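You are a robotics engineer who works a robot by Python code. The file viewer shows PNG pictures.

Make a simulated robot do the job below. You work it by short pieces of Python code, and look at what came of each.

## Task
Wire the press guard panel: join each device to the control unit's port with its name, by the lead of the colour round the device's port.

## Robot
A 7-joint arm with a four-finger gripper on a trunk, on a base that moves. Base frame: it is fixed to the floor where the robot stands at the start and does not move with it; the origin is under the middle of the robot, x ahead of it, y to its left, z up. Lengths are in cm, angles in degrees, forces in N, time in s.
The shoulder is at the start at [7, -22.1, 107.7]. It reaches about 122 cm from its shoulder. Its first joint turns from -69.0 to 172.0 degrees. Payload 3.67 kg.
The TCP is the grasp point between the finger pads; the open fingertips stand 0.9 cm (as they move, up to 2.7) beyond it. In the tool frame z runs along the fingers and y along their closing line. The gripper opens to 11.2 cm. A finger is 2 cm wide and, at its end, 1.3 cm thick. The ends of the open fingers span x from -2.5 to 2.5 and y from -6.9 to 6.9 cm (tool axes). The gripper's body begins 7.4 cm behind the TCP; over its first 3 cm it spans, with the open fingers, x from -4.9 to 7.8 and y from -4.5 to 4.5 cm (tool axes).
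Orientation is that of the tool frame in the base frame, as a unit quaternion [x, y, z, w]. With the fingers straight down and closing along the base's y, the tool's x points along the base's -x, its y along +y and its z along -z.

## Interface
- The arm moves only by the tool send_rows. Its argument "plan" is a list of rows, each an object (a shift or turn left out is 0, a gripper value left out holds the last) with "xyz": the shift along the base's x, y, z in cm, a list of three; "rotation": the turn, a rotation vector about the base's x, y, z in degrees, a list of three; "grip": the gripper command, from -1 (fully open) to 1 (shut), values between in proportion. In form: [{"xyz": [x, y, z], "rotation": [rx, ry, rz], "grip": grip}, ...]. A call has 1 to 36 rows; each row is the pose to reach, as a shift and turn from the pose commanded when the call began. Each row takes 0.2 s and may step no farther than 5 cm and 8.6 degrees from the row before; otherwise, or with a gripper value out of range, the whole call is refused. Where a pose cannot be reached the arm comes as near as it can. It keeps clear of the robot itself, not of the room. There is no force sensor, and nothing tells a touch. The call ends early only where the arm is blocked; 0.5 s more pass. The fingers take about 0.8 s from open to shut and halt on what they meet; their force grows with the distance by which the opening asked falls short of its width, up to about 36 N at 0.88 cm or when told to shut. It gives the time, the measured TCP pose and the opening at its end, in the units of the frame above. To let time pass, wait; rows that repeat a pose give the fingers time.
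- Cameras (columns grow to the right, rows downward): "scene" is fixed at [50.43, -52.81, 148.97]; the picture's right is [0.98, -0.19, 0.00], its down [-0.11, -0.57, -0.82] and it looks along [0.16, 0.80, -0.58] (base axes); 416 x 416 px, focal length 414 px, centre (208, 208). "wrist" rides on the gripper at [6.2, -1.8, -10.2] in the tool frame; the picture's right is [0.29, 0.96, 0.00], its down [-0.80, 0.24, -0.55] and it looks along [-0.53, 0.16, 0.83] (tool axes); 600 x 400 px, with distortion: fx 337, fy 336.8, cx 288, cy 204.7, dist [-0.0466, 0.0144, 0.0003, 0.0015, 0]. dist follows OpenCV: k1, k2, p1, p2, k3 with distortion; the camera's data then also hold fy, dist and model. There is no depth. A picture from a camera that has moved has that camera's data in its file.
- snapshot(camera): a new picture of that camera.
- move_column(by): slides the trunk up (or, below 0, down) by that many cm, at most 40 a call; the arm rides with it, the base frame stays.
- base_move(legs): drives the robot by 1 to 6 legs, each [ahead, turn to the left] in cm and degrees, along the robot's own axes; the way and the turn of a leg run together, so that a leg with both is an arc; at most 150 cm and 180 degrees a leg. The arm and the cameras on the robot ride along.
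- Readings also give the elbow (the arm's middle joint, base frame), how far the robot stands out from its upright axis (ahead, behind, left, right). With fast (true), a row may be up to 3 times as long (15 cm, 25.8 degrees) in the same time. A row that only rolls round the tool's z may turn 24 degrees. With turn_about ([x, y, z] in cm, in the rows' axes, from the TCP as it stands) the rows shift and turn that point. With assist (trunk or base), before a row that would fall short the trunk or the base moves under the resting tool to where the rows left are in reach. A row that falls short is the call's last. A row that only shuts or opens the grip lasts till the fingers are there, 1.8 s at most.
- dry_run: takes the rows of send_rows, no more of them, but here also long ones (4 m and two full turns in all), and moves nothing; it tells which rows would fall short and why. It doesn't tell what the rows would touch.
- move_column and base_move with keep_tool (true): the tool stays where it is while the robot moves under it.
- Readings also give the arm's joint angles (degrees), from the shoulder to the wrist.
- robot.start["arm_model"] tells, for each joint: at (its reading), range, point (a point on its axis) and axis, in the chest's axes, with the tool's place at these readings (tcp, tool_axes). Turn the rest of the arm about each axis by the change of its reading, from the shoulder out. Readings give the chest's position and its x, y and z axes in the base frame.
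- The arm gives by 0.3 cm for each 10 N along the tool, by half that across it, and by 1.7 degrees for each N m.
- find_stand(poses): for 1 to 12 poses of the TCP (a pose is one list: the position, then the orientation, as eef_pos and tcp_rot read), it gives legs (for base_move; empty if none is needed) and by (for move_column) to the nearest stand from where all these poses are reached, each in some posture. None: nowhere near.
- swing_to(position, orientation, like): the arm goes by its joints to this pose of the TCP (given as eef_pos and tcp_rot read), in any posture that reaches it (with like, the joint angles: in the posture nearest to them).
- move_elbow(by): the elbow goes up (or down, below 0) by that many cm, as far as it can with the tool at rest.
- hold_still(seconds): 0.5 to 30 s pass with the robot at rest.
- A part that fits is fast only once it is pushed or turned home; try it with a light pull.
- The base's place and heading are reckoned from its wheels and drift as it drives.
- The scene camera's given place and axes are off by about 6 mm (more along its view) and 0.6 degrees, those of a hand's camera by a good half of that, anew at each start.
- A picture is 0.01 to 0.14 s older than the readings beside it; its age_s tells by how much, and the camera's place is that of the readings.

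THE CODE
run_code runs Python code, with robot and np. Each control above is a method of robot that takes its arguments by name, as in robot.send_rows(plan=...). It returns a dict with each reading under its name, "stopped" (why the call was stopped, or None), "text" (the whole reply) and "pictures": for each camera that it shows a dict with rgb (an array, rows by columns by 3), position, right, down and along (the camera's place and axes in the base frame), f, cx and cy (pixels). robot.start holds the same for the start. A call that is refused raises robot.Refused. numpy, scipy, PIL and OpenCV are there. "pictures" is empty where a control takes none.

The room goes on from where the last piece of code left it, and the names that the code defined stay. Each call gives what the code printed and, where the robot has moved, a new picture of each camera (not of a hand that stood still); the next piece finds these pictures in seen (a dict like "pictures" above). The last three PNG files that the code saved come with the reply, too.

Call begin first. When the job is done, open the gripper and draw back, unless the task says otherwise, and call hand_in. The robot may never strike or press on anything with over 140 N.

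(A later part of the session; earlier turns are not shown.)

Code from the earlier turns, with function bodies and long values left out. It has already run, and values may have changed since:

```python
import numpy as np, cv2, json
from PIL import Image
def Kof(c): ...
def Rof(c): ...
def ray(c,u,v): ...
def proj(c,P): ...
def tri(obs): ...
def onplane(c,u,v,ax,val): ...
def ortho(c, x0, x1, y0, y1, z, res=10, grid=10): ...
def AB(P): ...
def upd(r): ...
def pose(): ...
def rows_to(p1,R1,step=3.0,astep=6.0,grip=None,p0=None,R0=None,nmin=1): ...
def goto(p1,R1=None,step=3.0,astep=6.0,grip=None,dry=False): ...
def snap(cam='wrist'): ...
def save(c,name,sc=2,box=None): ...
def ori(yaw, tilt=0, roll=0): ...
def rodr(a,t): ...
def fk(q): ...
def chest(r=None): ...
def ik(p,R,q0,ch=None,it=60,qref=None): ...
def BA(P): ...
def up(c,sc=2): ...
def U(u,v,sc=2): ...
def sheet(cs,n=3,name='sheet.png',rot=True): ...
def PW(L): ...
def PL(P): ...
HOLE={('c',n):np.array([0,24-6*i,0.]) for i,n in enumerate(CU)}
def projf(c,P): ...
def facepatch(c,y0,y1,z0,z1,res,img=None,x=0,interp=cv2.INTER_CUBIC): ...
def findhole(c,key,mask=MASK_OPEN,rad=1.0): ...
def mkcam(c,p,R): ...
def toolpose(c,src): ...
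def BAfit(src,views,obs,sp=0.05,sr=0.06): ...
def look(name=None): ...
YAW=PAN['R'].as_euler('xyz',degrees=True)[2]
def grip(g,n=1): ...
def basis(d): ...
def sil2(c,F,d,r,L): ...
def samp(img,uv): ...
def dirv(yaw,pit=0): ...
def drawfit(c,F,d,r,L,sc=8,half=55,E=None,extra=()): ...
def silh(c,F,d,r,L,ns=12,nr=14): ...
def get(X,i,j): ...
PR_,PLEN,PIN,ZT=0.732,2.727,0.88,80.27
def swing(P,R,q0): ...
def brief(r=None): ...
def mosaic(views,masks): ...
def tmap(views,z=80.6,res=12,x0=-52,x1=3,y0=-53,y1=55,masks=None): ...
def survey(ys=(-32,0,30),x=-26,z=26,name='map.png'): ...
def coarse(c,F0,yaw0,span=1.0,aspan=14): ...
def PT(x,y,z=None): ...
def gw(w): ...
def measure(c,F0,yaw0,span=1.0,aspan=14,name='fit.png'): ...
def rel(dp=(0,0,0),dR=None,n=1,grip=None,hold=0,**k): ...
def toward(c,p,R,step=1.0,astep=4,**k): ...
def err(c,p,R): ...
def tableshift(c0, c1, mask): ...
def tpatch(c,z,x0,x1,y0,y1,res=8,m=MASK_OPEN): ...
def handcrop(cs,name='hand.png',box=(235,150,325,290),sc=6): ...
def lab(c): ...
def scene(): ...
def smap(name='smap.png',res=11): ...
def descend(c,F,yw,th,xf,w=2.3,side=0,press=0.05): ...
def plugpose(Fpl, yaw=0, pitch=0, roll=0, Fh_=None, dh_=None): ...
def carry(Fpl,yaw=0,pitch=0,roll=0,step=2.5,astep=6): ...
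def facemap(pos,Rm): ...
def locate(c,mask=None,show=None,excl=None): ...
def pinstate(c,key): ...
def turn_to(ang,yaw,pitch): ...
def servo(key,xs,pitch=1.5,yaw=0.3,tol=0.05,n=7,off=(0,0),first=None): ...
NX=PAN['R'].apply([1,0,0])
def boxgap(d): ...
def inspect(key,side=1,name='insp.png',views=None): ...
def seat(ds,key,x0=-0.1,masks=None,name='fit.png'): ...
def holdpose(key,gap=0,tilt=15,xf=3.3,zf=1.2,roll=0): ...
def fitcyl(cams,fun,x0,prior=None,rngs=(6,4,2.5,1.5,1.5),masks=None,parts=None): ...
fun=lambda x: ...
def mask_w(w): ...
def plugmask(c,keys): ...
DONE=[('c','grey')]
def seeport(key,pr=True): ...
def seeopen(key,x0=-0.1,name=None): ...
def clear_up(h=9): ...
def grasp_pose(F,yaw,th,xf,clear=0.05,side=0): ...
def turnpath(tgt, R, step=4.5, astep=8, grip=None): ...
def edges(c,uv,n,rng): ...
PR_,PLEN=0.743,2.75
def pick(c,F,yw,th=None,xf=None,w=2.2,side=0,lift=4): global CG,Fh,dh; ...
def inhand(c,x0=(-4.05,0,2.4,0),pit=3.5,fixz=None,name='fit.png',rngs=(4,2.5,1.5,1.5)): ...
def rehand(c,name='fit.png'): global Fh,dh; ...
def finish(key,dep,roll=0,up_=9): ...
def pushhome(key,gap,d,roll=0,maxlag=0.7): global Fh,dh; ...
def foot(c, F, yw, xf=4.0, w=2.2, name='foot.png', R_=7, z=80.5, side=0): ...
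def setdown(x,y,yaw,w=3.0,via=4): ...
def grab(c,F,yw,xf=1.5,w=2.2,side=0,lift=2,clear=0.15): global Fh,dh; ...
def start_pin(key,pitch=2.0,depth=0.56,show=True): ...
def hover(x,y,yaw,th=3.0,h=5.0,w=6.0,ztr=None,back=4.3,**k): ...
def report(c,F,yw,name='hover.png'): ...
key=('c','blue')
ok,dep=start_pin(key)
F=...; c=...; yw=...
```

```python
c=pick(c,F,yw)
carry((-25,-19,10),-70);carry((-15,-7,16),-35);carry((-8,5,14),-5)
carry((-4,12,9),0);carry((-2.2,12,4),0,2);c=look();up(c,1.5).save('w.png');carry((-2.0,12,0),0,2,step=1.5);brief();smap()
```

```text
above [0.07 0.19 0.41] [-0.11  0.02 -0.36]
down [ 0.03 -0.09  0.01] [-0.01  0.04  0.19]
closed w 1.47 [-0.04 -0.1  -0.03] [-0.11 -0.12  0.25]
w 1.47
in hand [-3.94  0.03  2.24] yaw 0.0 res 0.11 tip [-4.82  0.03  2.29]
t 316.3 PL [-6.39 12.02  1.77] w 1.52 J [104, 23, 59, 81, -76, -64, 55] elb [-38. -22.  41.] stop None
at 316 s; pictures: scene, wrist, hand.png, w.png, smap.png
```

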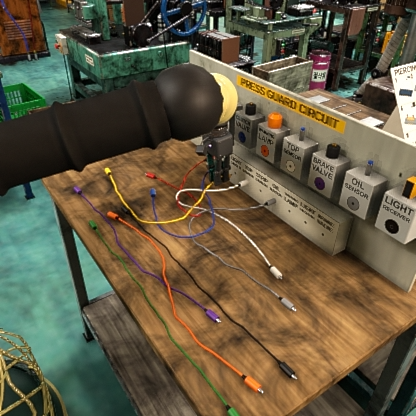

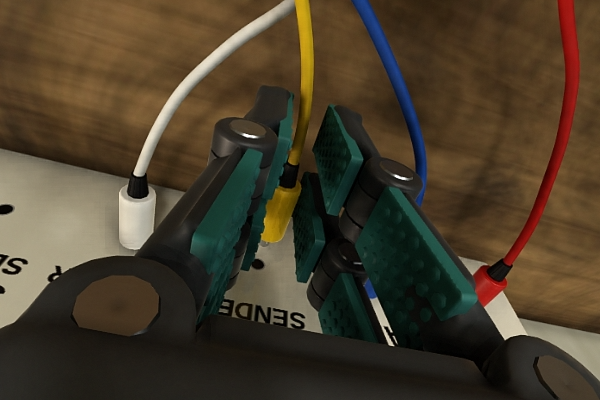

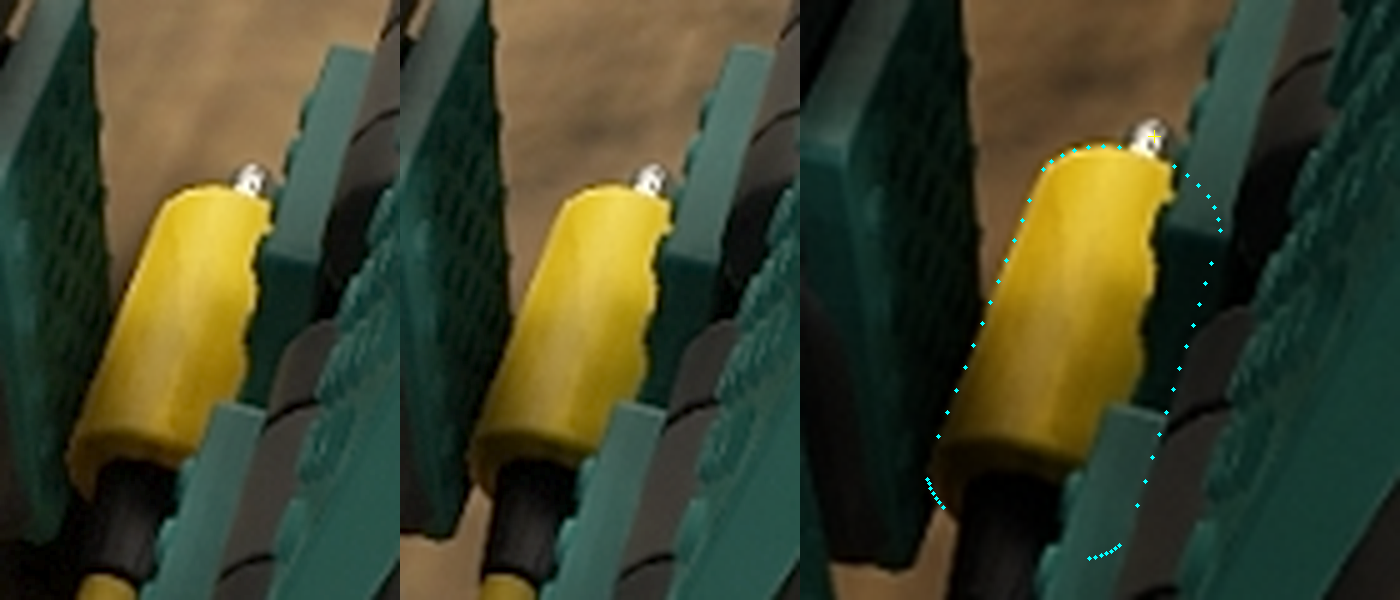

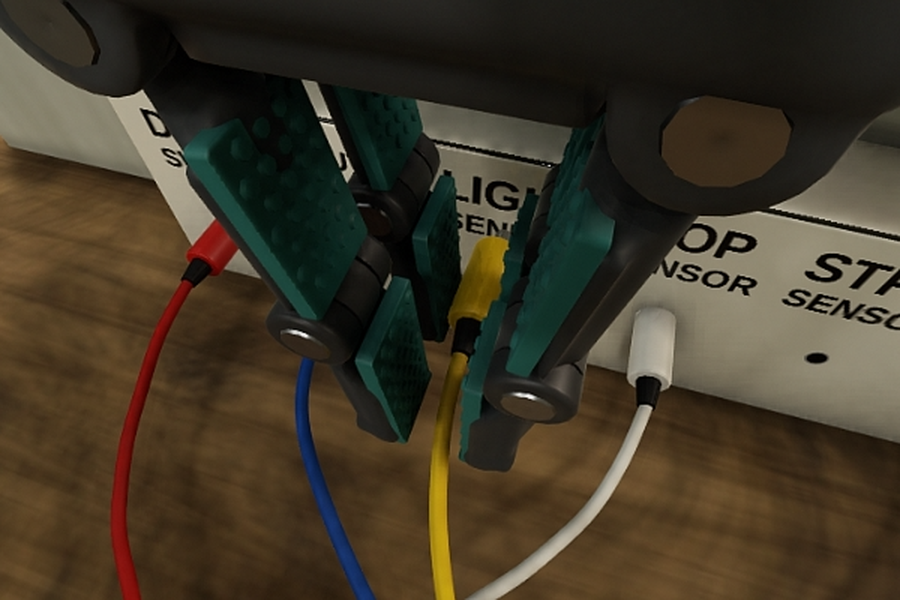

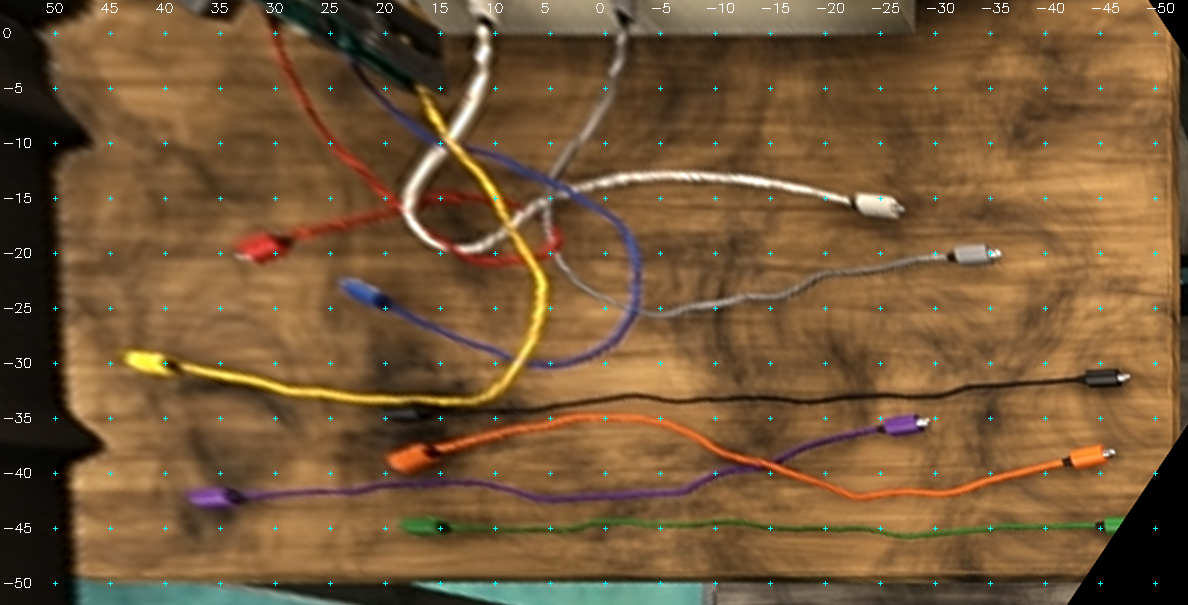

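```python
key=('c','yellow');ok,dep=start_pin(key,pitch=2.5)
if ok:
    d,x=finish(key,dep);clear_up();brief()
    goto(PW((-20,14,22)),ori(YAW,0));vs=survey(ys=(25,0,-28),x=-33,z=30)
```

```text
in hand [-3.93  0.03  2.24] yaw 0.0 res 0.12 tip [-4.81  0.03  2.29]
tip [-1.4  -0.01 -0.1 ] yaw/pitch [-0.1  2. ] ncc 0.96 corr [-0.02 -0.04 -0.02] sd 0.013 w 1.52
tip [-0.28  0.04  0.09] yaw/pitch [-0.1  2.1] ncc 0.95 corr [-0.1  -0.11  0.05] sd 0.011 w 1.52
tip [-0.33 -0.07  0.05] yaw/pitch [-0.  2.] ncc 0.96 corr [-0.13  0.04  0.07] sd 0.01 w 1.52
tip [-0.32  0.02 -0.04] yaw/pitch [-0.1  2. ] ncc 0.95 corr [-0.13 -0.05  0.08] sd 0.012 w 1.52
  cmd 0.2 tip [ 0.15  0.02 -0.05] [-0.2  2.1]
  cmd 0.5 tip [ 0.38  0.03 -0.05] [-0.4  1.8]
  cmd 0.7 tip [ 0.47  0.03 -0.05] [-0.5  1.6]
  cmd 0.83 tip [ 0.68  0.03 -0.04] [-0.2  1.6]
box 0.11
in hand [-3.93  0.03  2.24] yaw 0.0 res 0.14 tip [-4.81  0.03  2.29]
depth 0.68
seat ('c', 'yellow') gap 0.244 yaw,pitch [-0.1  1.1] yz [-0.   -0.01] res 0.1
held [-3.36  0.01  1.26] w 1.43
  cmd 1.18 tip [ 0.85 -0.01 -0.  ]
  cmd 1.31 tip [ 0.85 -0.01 -0.  ]
light pull gave 0.0
seat ('c', 'yellow') gap 0.033 yaw,pitch [0.1 0.8] yz [-0.01  0.  ] res 0.12
t 331.9 PL [-6.91 11.99  9.76] w 4.02 J [112, 25, 57, 90, -83, -61, 62] elb [-40. -24.  47.] stop None
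t 339.9 PL [-33.03 -27.61  30.2 ] w 11.1 J [135, 70, 59, 106, -63, -105, 52] elb [-69. -53.  44.] stop None
at 340 s; pictures: scene, wrist, hand.png, seat.png, map.png
```

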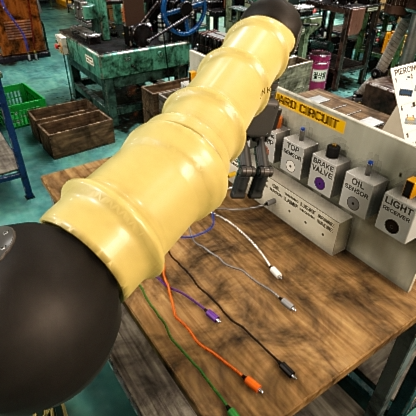

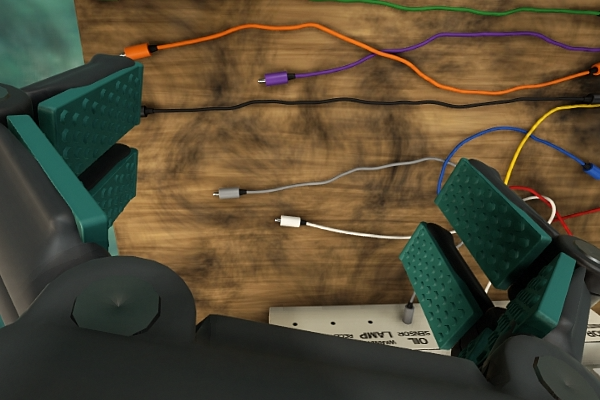

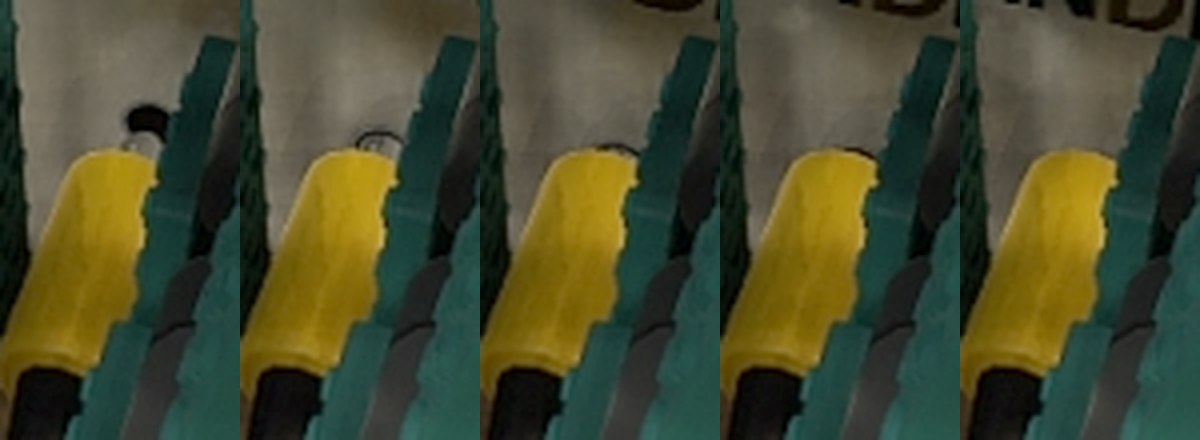

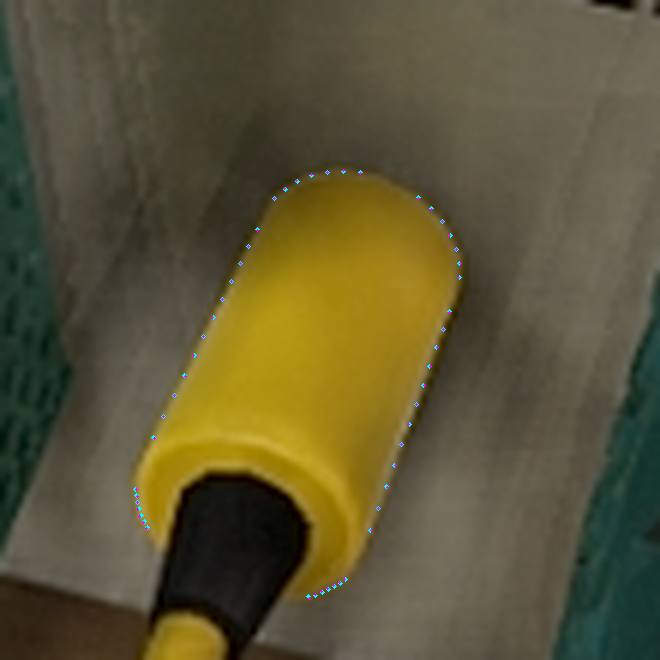

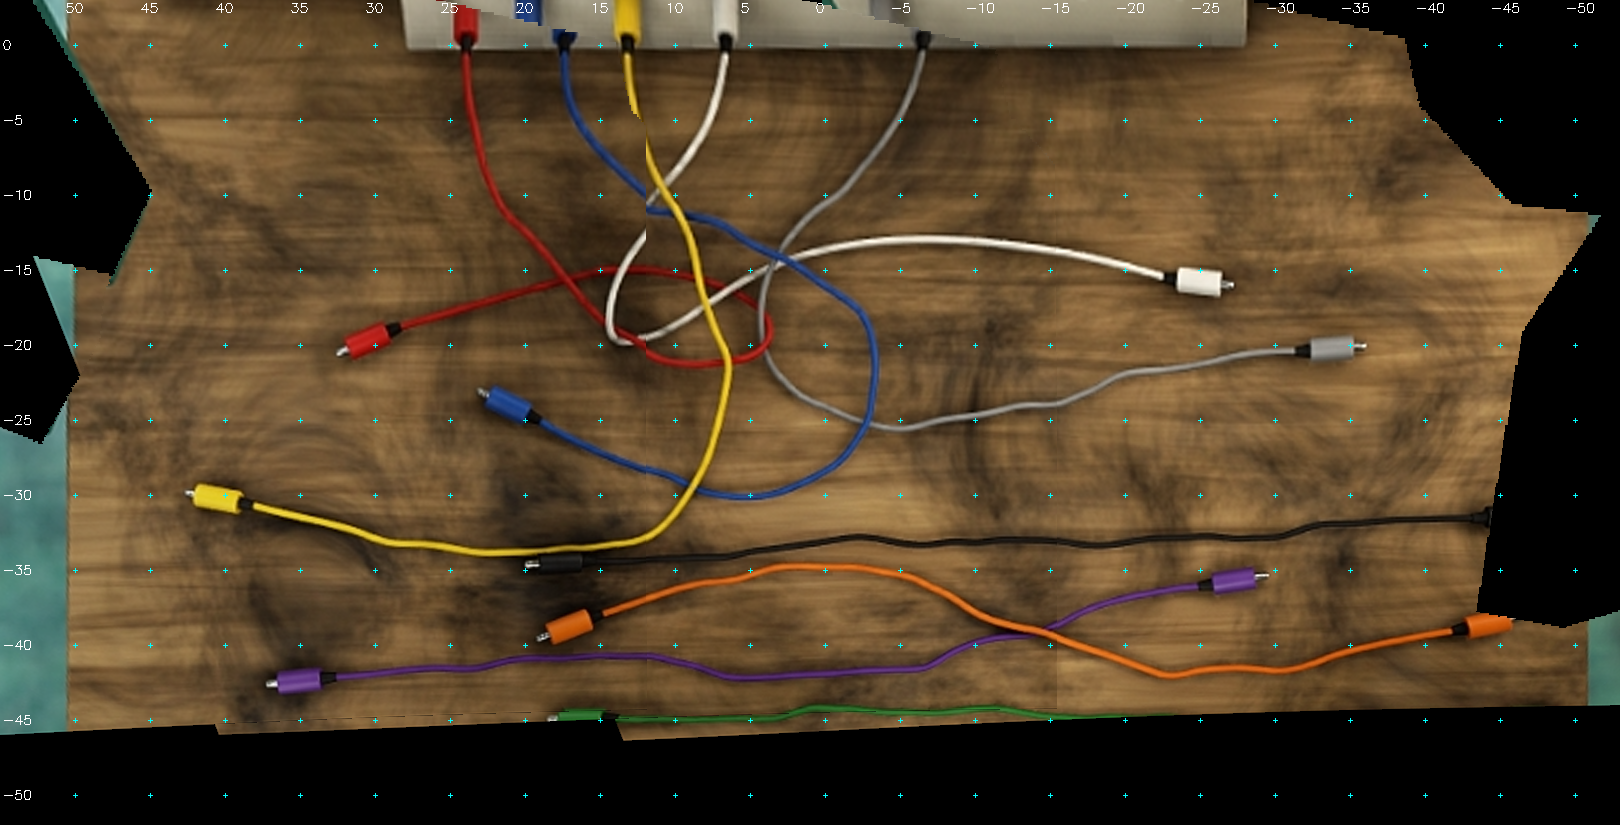

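```python
goto(PW((-25,5,22)),ori(YAW+20,0),step=4.5,astep=8);c,F,yw=hover(-20.2,31.8,110)
```

```text
t 346.4 PL [-18.57  27.37   3.37] w 5.95 J [98, 18, 72, 90, -80, -72, -39] elb [-36. -17.  37.] stop None
plug [-20.35  31.86] yaw 113.3 res 0.26 score 15.3
at 346 s; pictures: scene, wrist, hover.png
```

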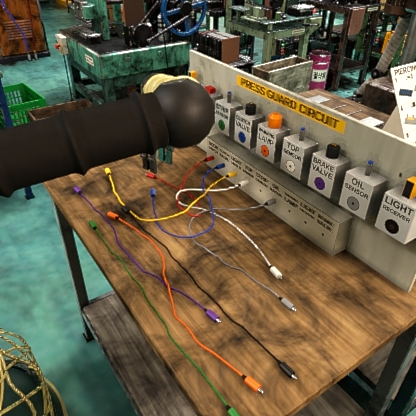

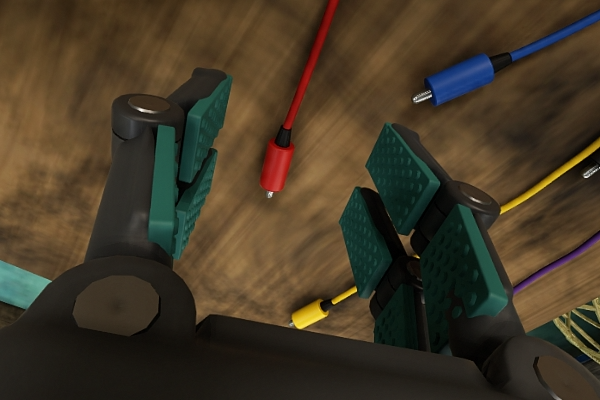

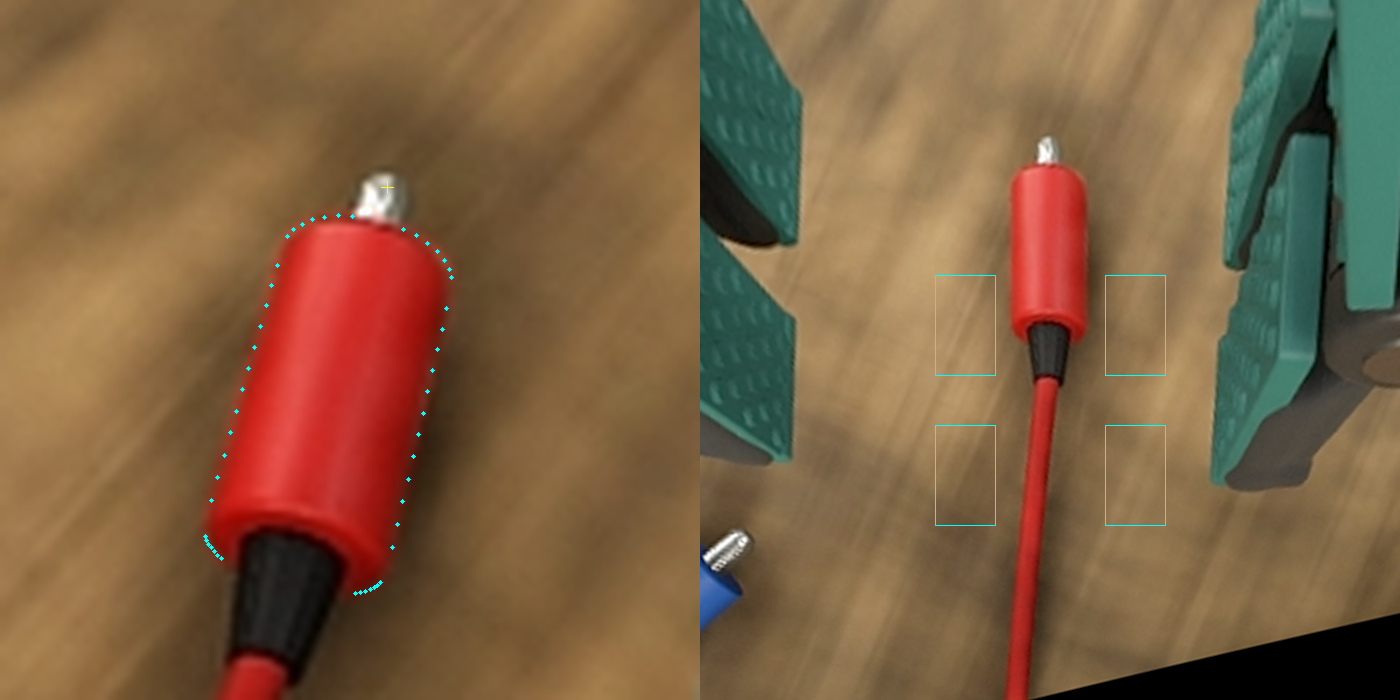

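```python
def sview(name='s1.png'):
    c=scene();save(c,name,4,(90,110,370,340));return c
c=pick(c,F,yw)
carry((-16,31,4),70,step=1.5);carry((-11,30,9),30,step=1.5);sview('s0.png');carry((-7,30,12),5,step=1.5);carry((-3,30,12.9),0,step=1.5);brief();sview();c=look();rehand(c,None)
```

```text
above [0.06 0.05 0.44] [ 0.07  0.05 -0.18]
down [ 0.03 -0.01  0.07] [ 0.03 -0.03  0.41]
closed w 1.48 [ 0.05 -0.03  0.03] [ 0.02 -0.01  0.41]
w 1.48
in hand [-4.09  0.02  2.27] yaw 0.1 res 0.22 tip [-4.97  0.03  2.31]
t 358.8 PL [-7.21 30.04 14.78] w 1.47 J [108, 8, 66, 70, -68, -76, 58] elb [-37.  -8.  46.] stop None
in hand [-4.08  0.03  2.27] yaw 0.0 res 0.08 tip [-4.95  0.03  2.31]
at 359 s; pictures: scene, wrist, hand.png, s0.png, s1.png
```

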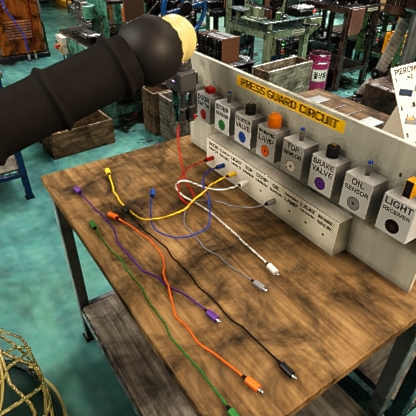

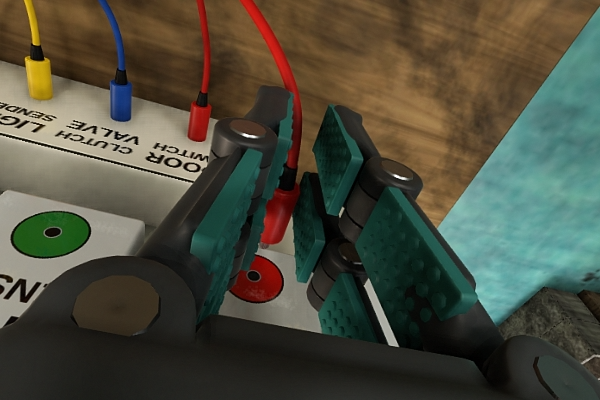

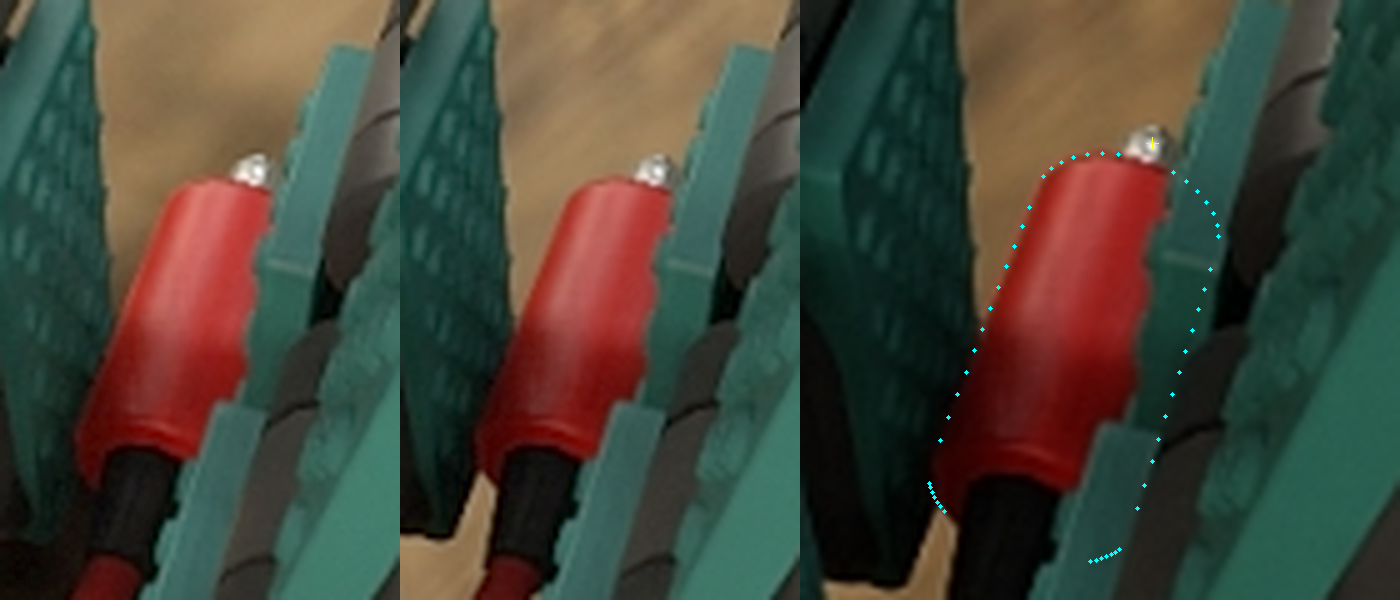

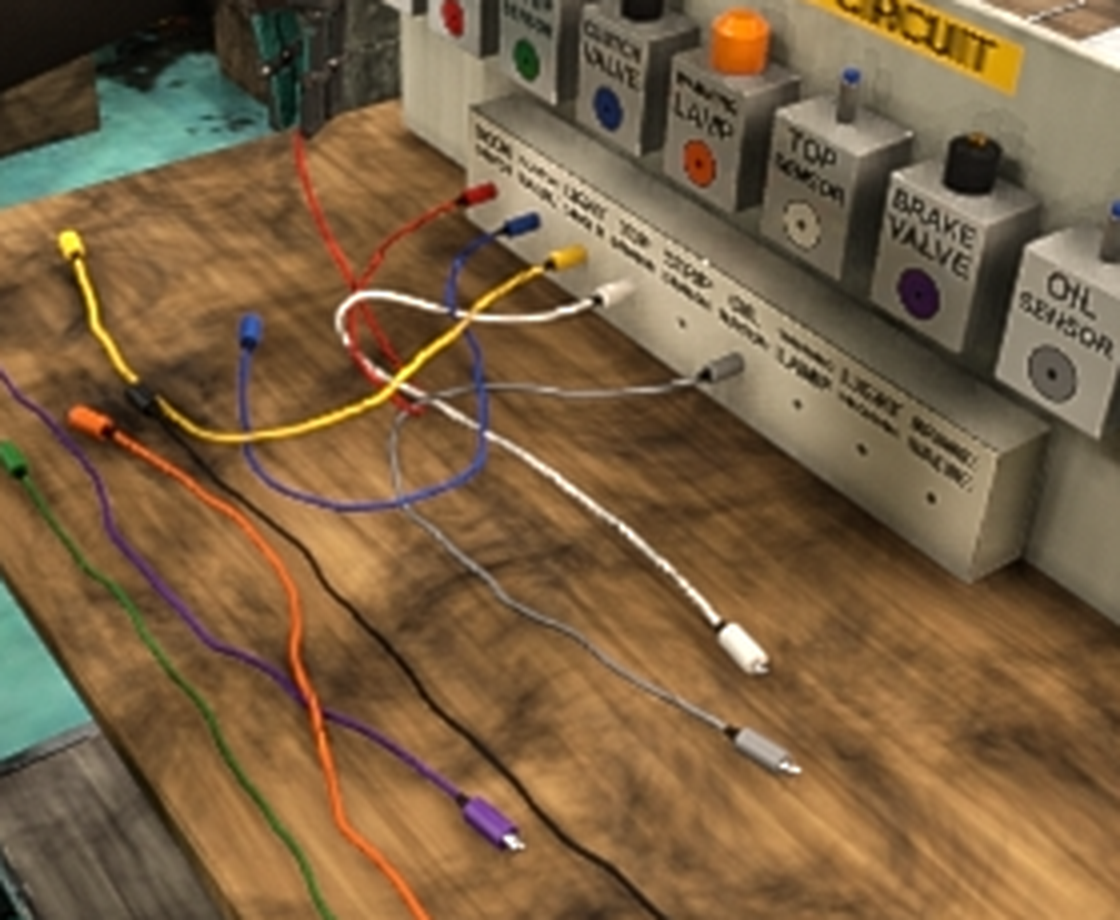

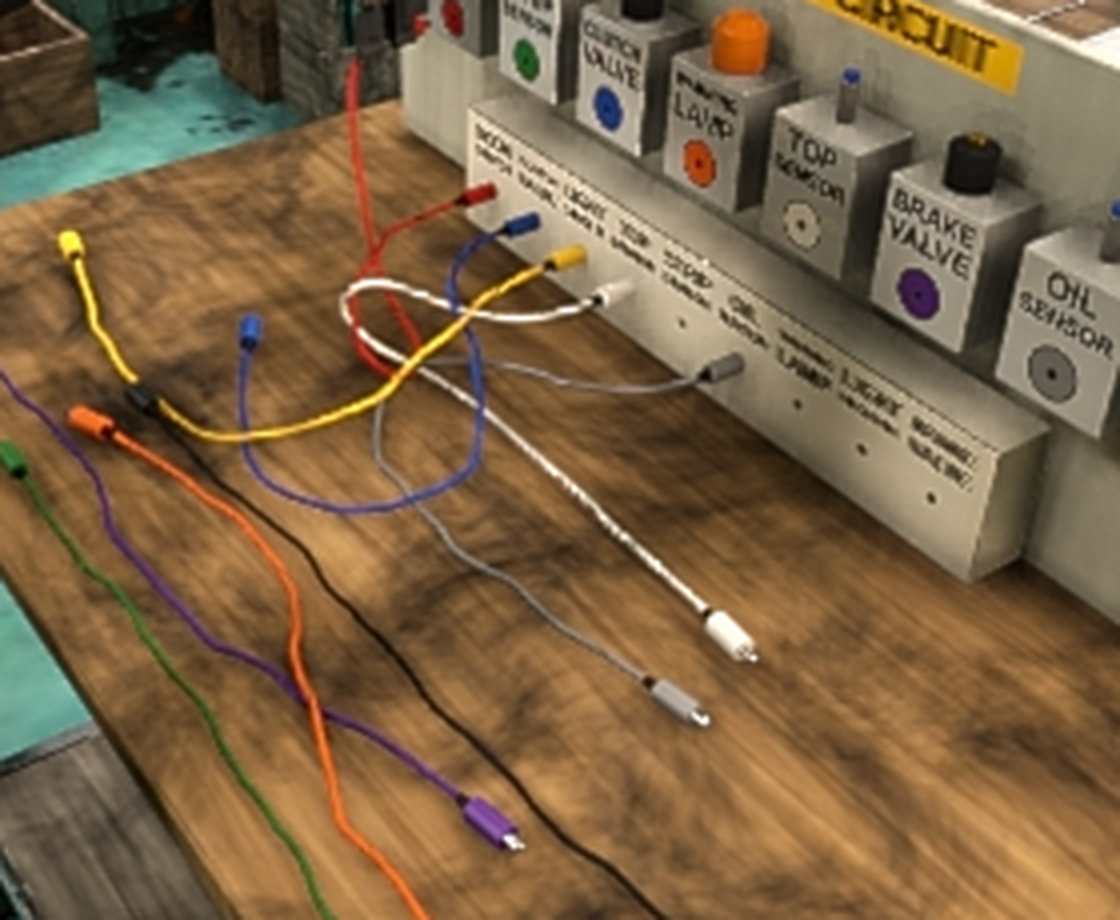

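```python
def boxgap(d): 
    P=PL(d['tp']+d['tR'].apply([[-4.9,0,z] for z in(-8.3,-11.7)]))
    if P[0,2]>19.8:return 'above'
    return round(float(-P[0,0]-(P[1,0]-P[0,0])*np.clip((10.68-P[0,2])/(P[1,2]-P[0,2]),0,1)),2)
key=('d','red');c=look();d=locate(c,show='loc.png');print(d['ncc'],d['corr'],d['sd'])
ok,dep=start_pin(key,pitch=0.5,depth=0.6)
if ok:d,x=finish(key,dep);clear_up(6);brief()
```

```text
0.918056200031805 [-0.03  0.02  0.02  0.06 -0.01 -0.  ] [0.01 0.01 0.01 0.02 0.04 0.04]
in hand [-4.08  0.03  2.27] yaw 0.0 res 0.09 tip [-4.96  0.03  2.31]
tip [-2.18 -0.03 -0.1 ] yaw/pitch [0.1 0.3] ncc 0.97 corr [-0.03  0.02  0.02] sd 0.009 w 1.47
tip [-0.31 -0.04 -0.06] yaw/pitch [0.1 0.3] ncc 0.96 corr [-0.09 -0.09 -0.04] sd 0.006 w 1.47
tip [-0.21  0.02 -0.  ] yaw/pitch [0.1 0.3] ncc 0.96 corr [-0.06  0.01  0.04] sd 0.006 w 1.47
  cmd 0.2 tip [ 0.08 -0.    0.  ] [0.1 0.3]
  cmd 0.5 tip [ 0.24 -0.01 -0.  ] [0.1 0.2]
  cmd 0.7 tip [ 0.35 -0.01  0.  ] [0.  0.1]
  cmd 0.83 tip [ 0.41 -0.    0.  ] [-0.1 -0. ]
  cmd 0.95 tip [ 0.47 -0.01  0.  ] [ 0.  -0.2]
  cmd 1.07 tip [ 0.68 -0.    0.  ] [-0.1 -0.1]
box above
in hand [-4.08  0.03  2.27] yaw 0.1 res 0.25 tip [-4.96  0.03  2.31]
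depth 0.68
seat ('d', 'red') gap 0.245 yaw,pitch [1.5 0.4] yz [-0.02 -0.02] res 0.1
held [-3.27  0.03  1.17] w 1.46
  cmd 1.18 tip [0.85 0.   0.01]
  cmd 1.31 tip [0.85 0.   0.01]
light pull gave 0.005
seat ('d', 'red') gap 0.035 yaw,pitch [0.6 1. ] yz [-0.01 -0.02] res 0.17
t 375.6 PL [-6.81 30.07 19.78] w 3.96 J [114, 9, 65, 77, -76, -70, 65] elb [-38.  -9.  50.] stop None
at 376 s; pictures: scene, wrist, loc.png, hand.png, seat.png
```

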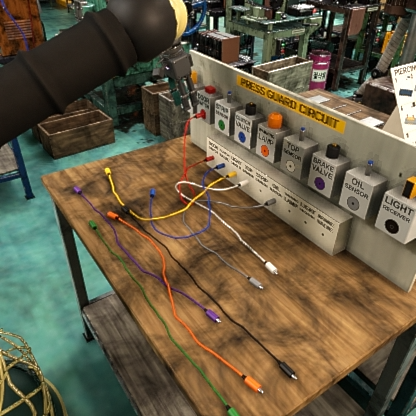

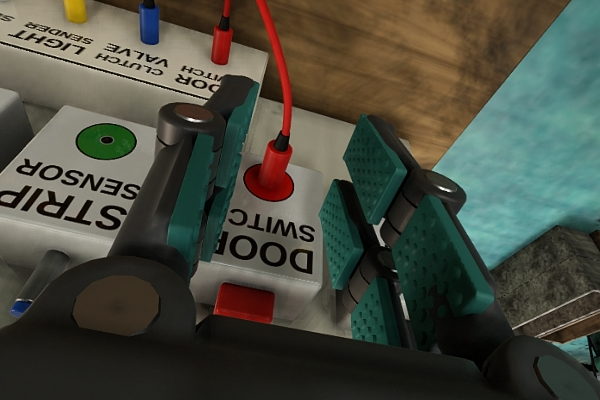

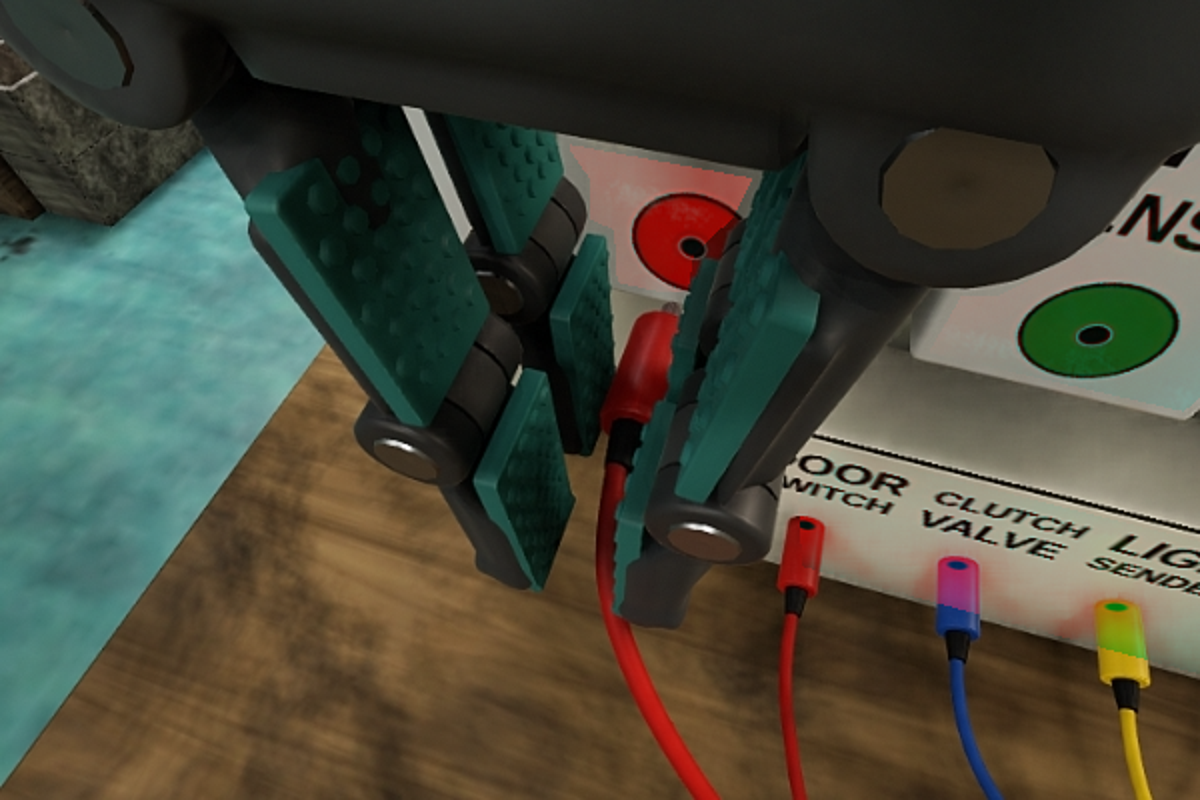

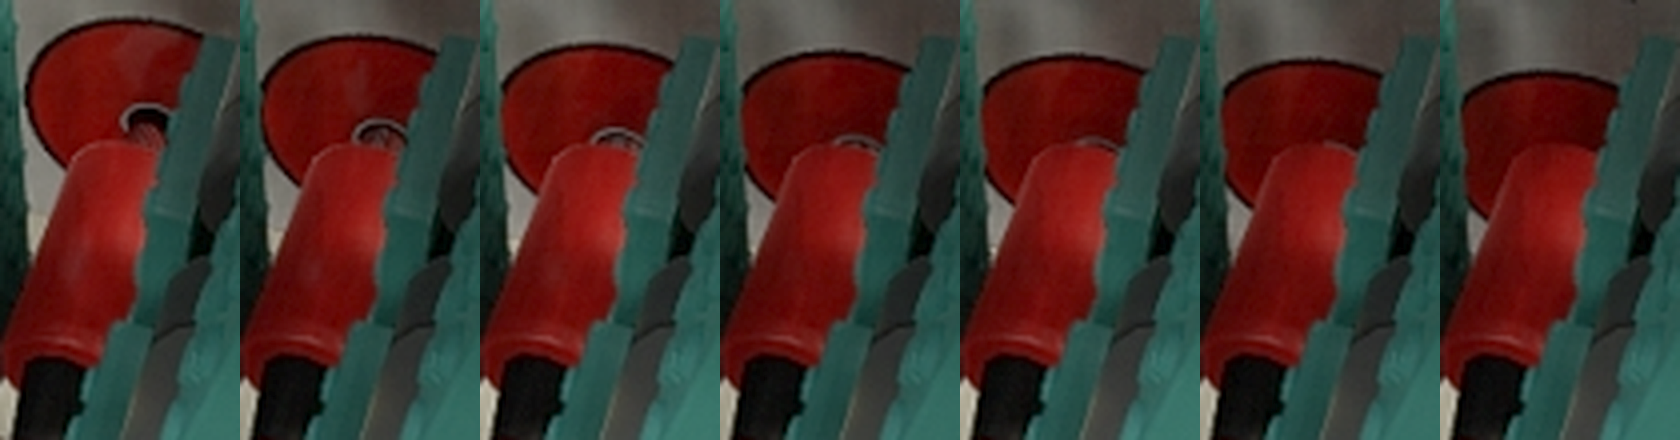

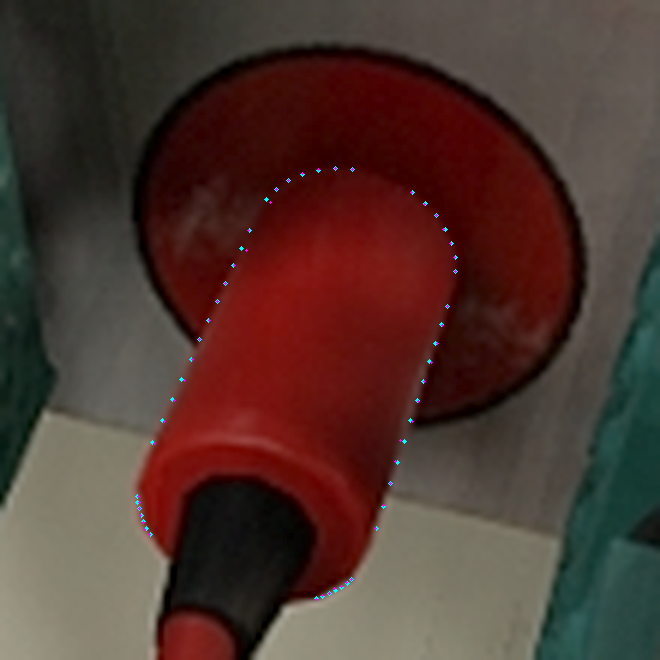

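```python
goto(PW((-18,22,22)),ori(YAW,0),grip=-1)
goto(PW((-21,10,11)),ori(YAW-15,-15),grip=-1);c=look();up(c,2.3).save('p0.png')
goto(PW((-16,2,8)),ori(YAW+70,0));c=look();up(c,2.3).save('p1.png');brief()
```

```text
t 382.2 PL [-15.85   1.87   8.03] w 11.2 J [107, 40, 66, 98, -79, -76, -14] elb [-45. -35.  42.] stop None
at 382 s; pictures: scene, wrist, p0.png, p1.png
```

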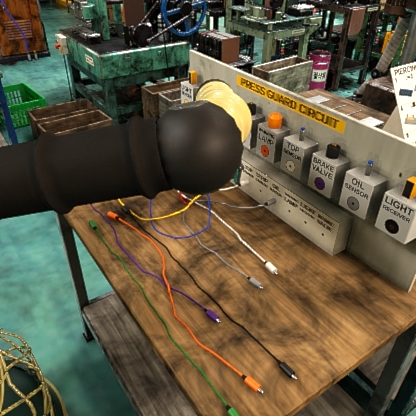

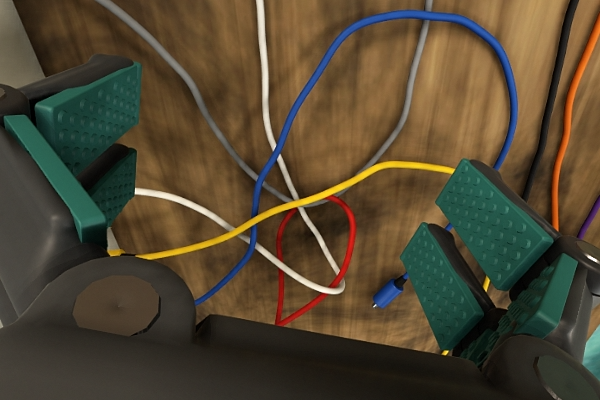

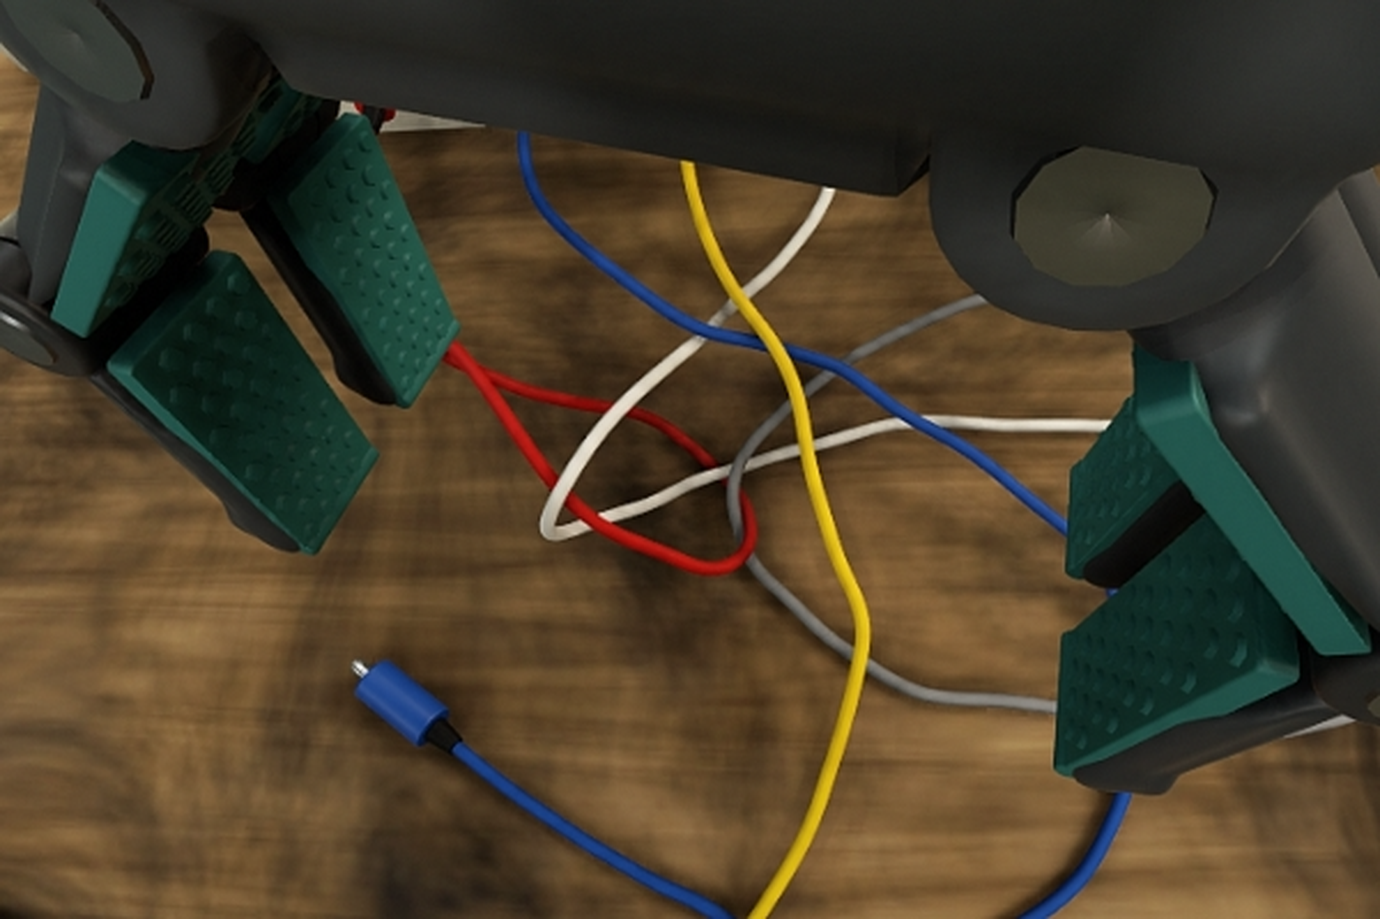

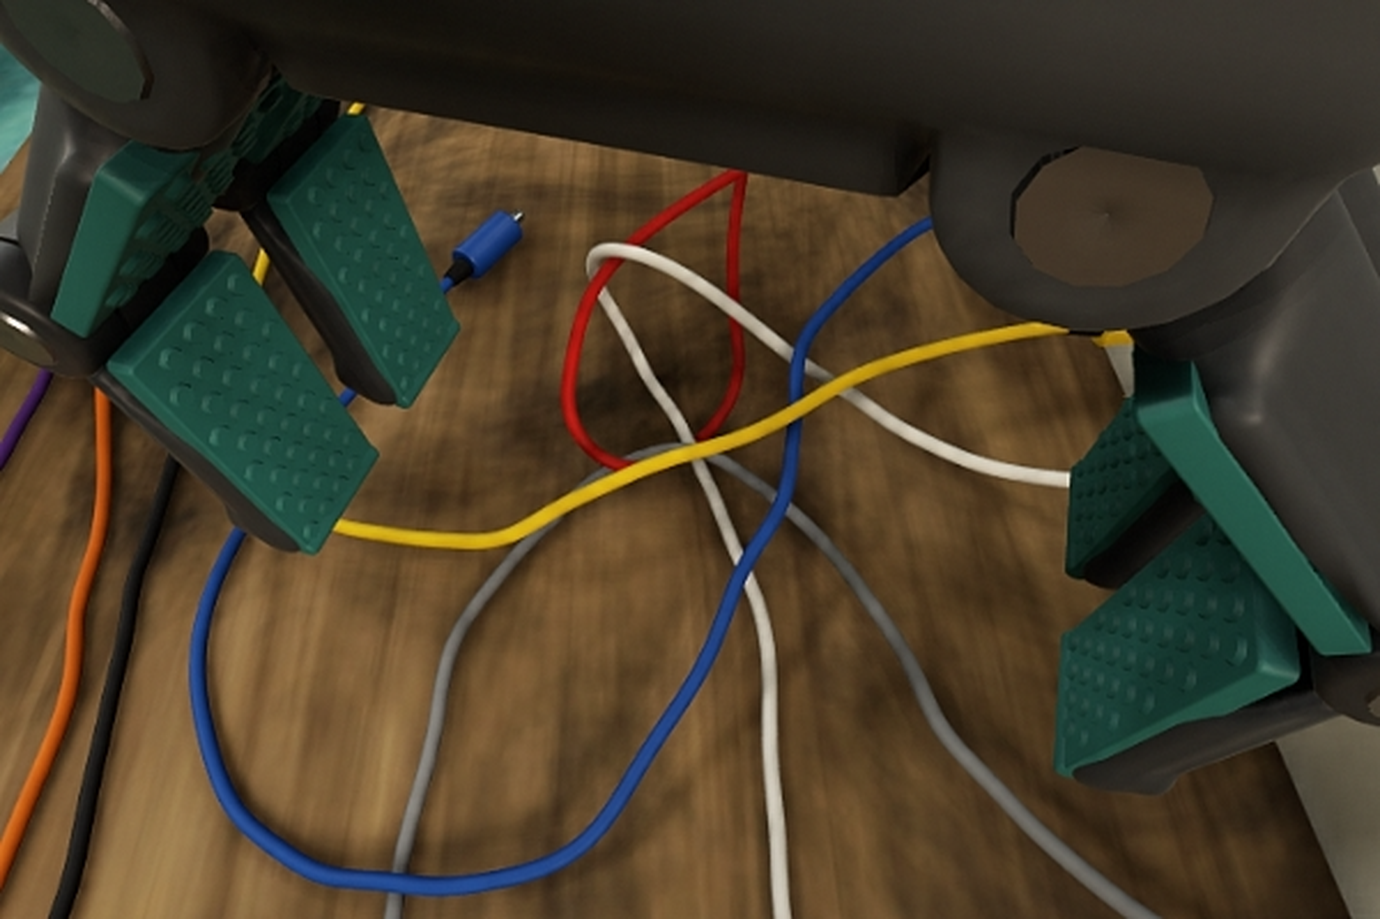

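```python
key=('c','grey')
goto(PW((-12,-6,10)),ori(YAW,10),grip=gw(4))
p,R=holdpose(key,0);goto(p+[0,0,5]-NX*1.5,R);goto(p-NX*0.3+[0,0,1],R,step=1.5)
d,x=seeopen(key,0);toward(d,p,R,step=.5,hold=1);d,x=seeopen(key,0)
if np.abs(err(d,p,R)[0]).max()>.1:toward(d,p,R,hold=1)
grip(1);c=look();d=locate(c,excl=plugmask(c,[k for k in DONE if k!=key]))
Fh=d['tR'].inv().apply(PW(HOLE[key])-d['tp']);dh=d['tR'].inv().apply(NX);print(Fh,dh);cs=[d];cmd=PIN
for stp in(0.3,0.2,0.2,0.3,0.6):
    rel(-NX*stp,n=2,hold=1);cmd-=stp;print(round(cmd,2),end=' ');d,tip,ang=seeport(key);cs.append(d)
DONE.remove(key);handcrop(cs,box=(240,170,310,280),sc=4)
carry((-6,-8,3),-10,step=1.5);carry((-8,-18,4),-50,step=1.5);sview('s0.png');carry((-9,-28,4),-65,step=1.5);sview('s1.png');brief()
```

```text
seat ('c', 'grey') gap -0.027 yaw,pitch [-0.1 -0.3] yz [0.01 0.  ] res 0.15
seat ('c', 'grey') gap -0.005 yaw,pitch [-0.1 -1.1] yz [0.01 0.02] res 0.1
[-3.39  0.01  1.18] [-0.97  0.    0.26]
0.58 tip [ 0.88 -0.    0.  ] yaw/pitch [0.  0.1] ncc 0.94 corr [-0.03 -0.08  0.02] sd 0.009 w 1.34
0.38 tip [ 0.75 -0.    0.  ] yaw/pitch [0. 0.] ncc 0.94 corr [-0.07 -0.02 -0.02] sd 0.009 w 1.34
0.18 tip [ 0.56 -0.    0.  ] yaw/pitch [0.1 0. ] ncc 0.95 corr [-0.08 -0.09  0.05] sd 0.009 w 1.34
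-0.12 tip [-0.12 -0.05  0.22] yaw/pitch [0.1 0.1] ncc 0.97 corr [-0.05 -0.07 -0.03] sd 0.01 w 1.34
-0.72 tip [-0.75 -0.02  0.1 ] yaw/pitch [0.1 0.1] ncc 0.96 corr [-0.1   0.02  0.04] sd 0.012 w 1.34
t 400.3 PL [-10.66 -24.83   4.23] w 1.34 J [109, 52, 56, 92, -93, -75, 106] elb [-52. -44.  40.] stop None
at 400 s; pictures: scene, wrist, hand.png, s0.png, s1.png
```

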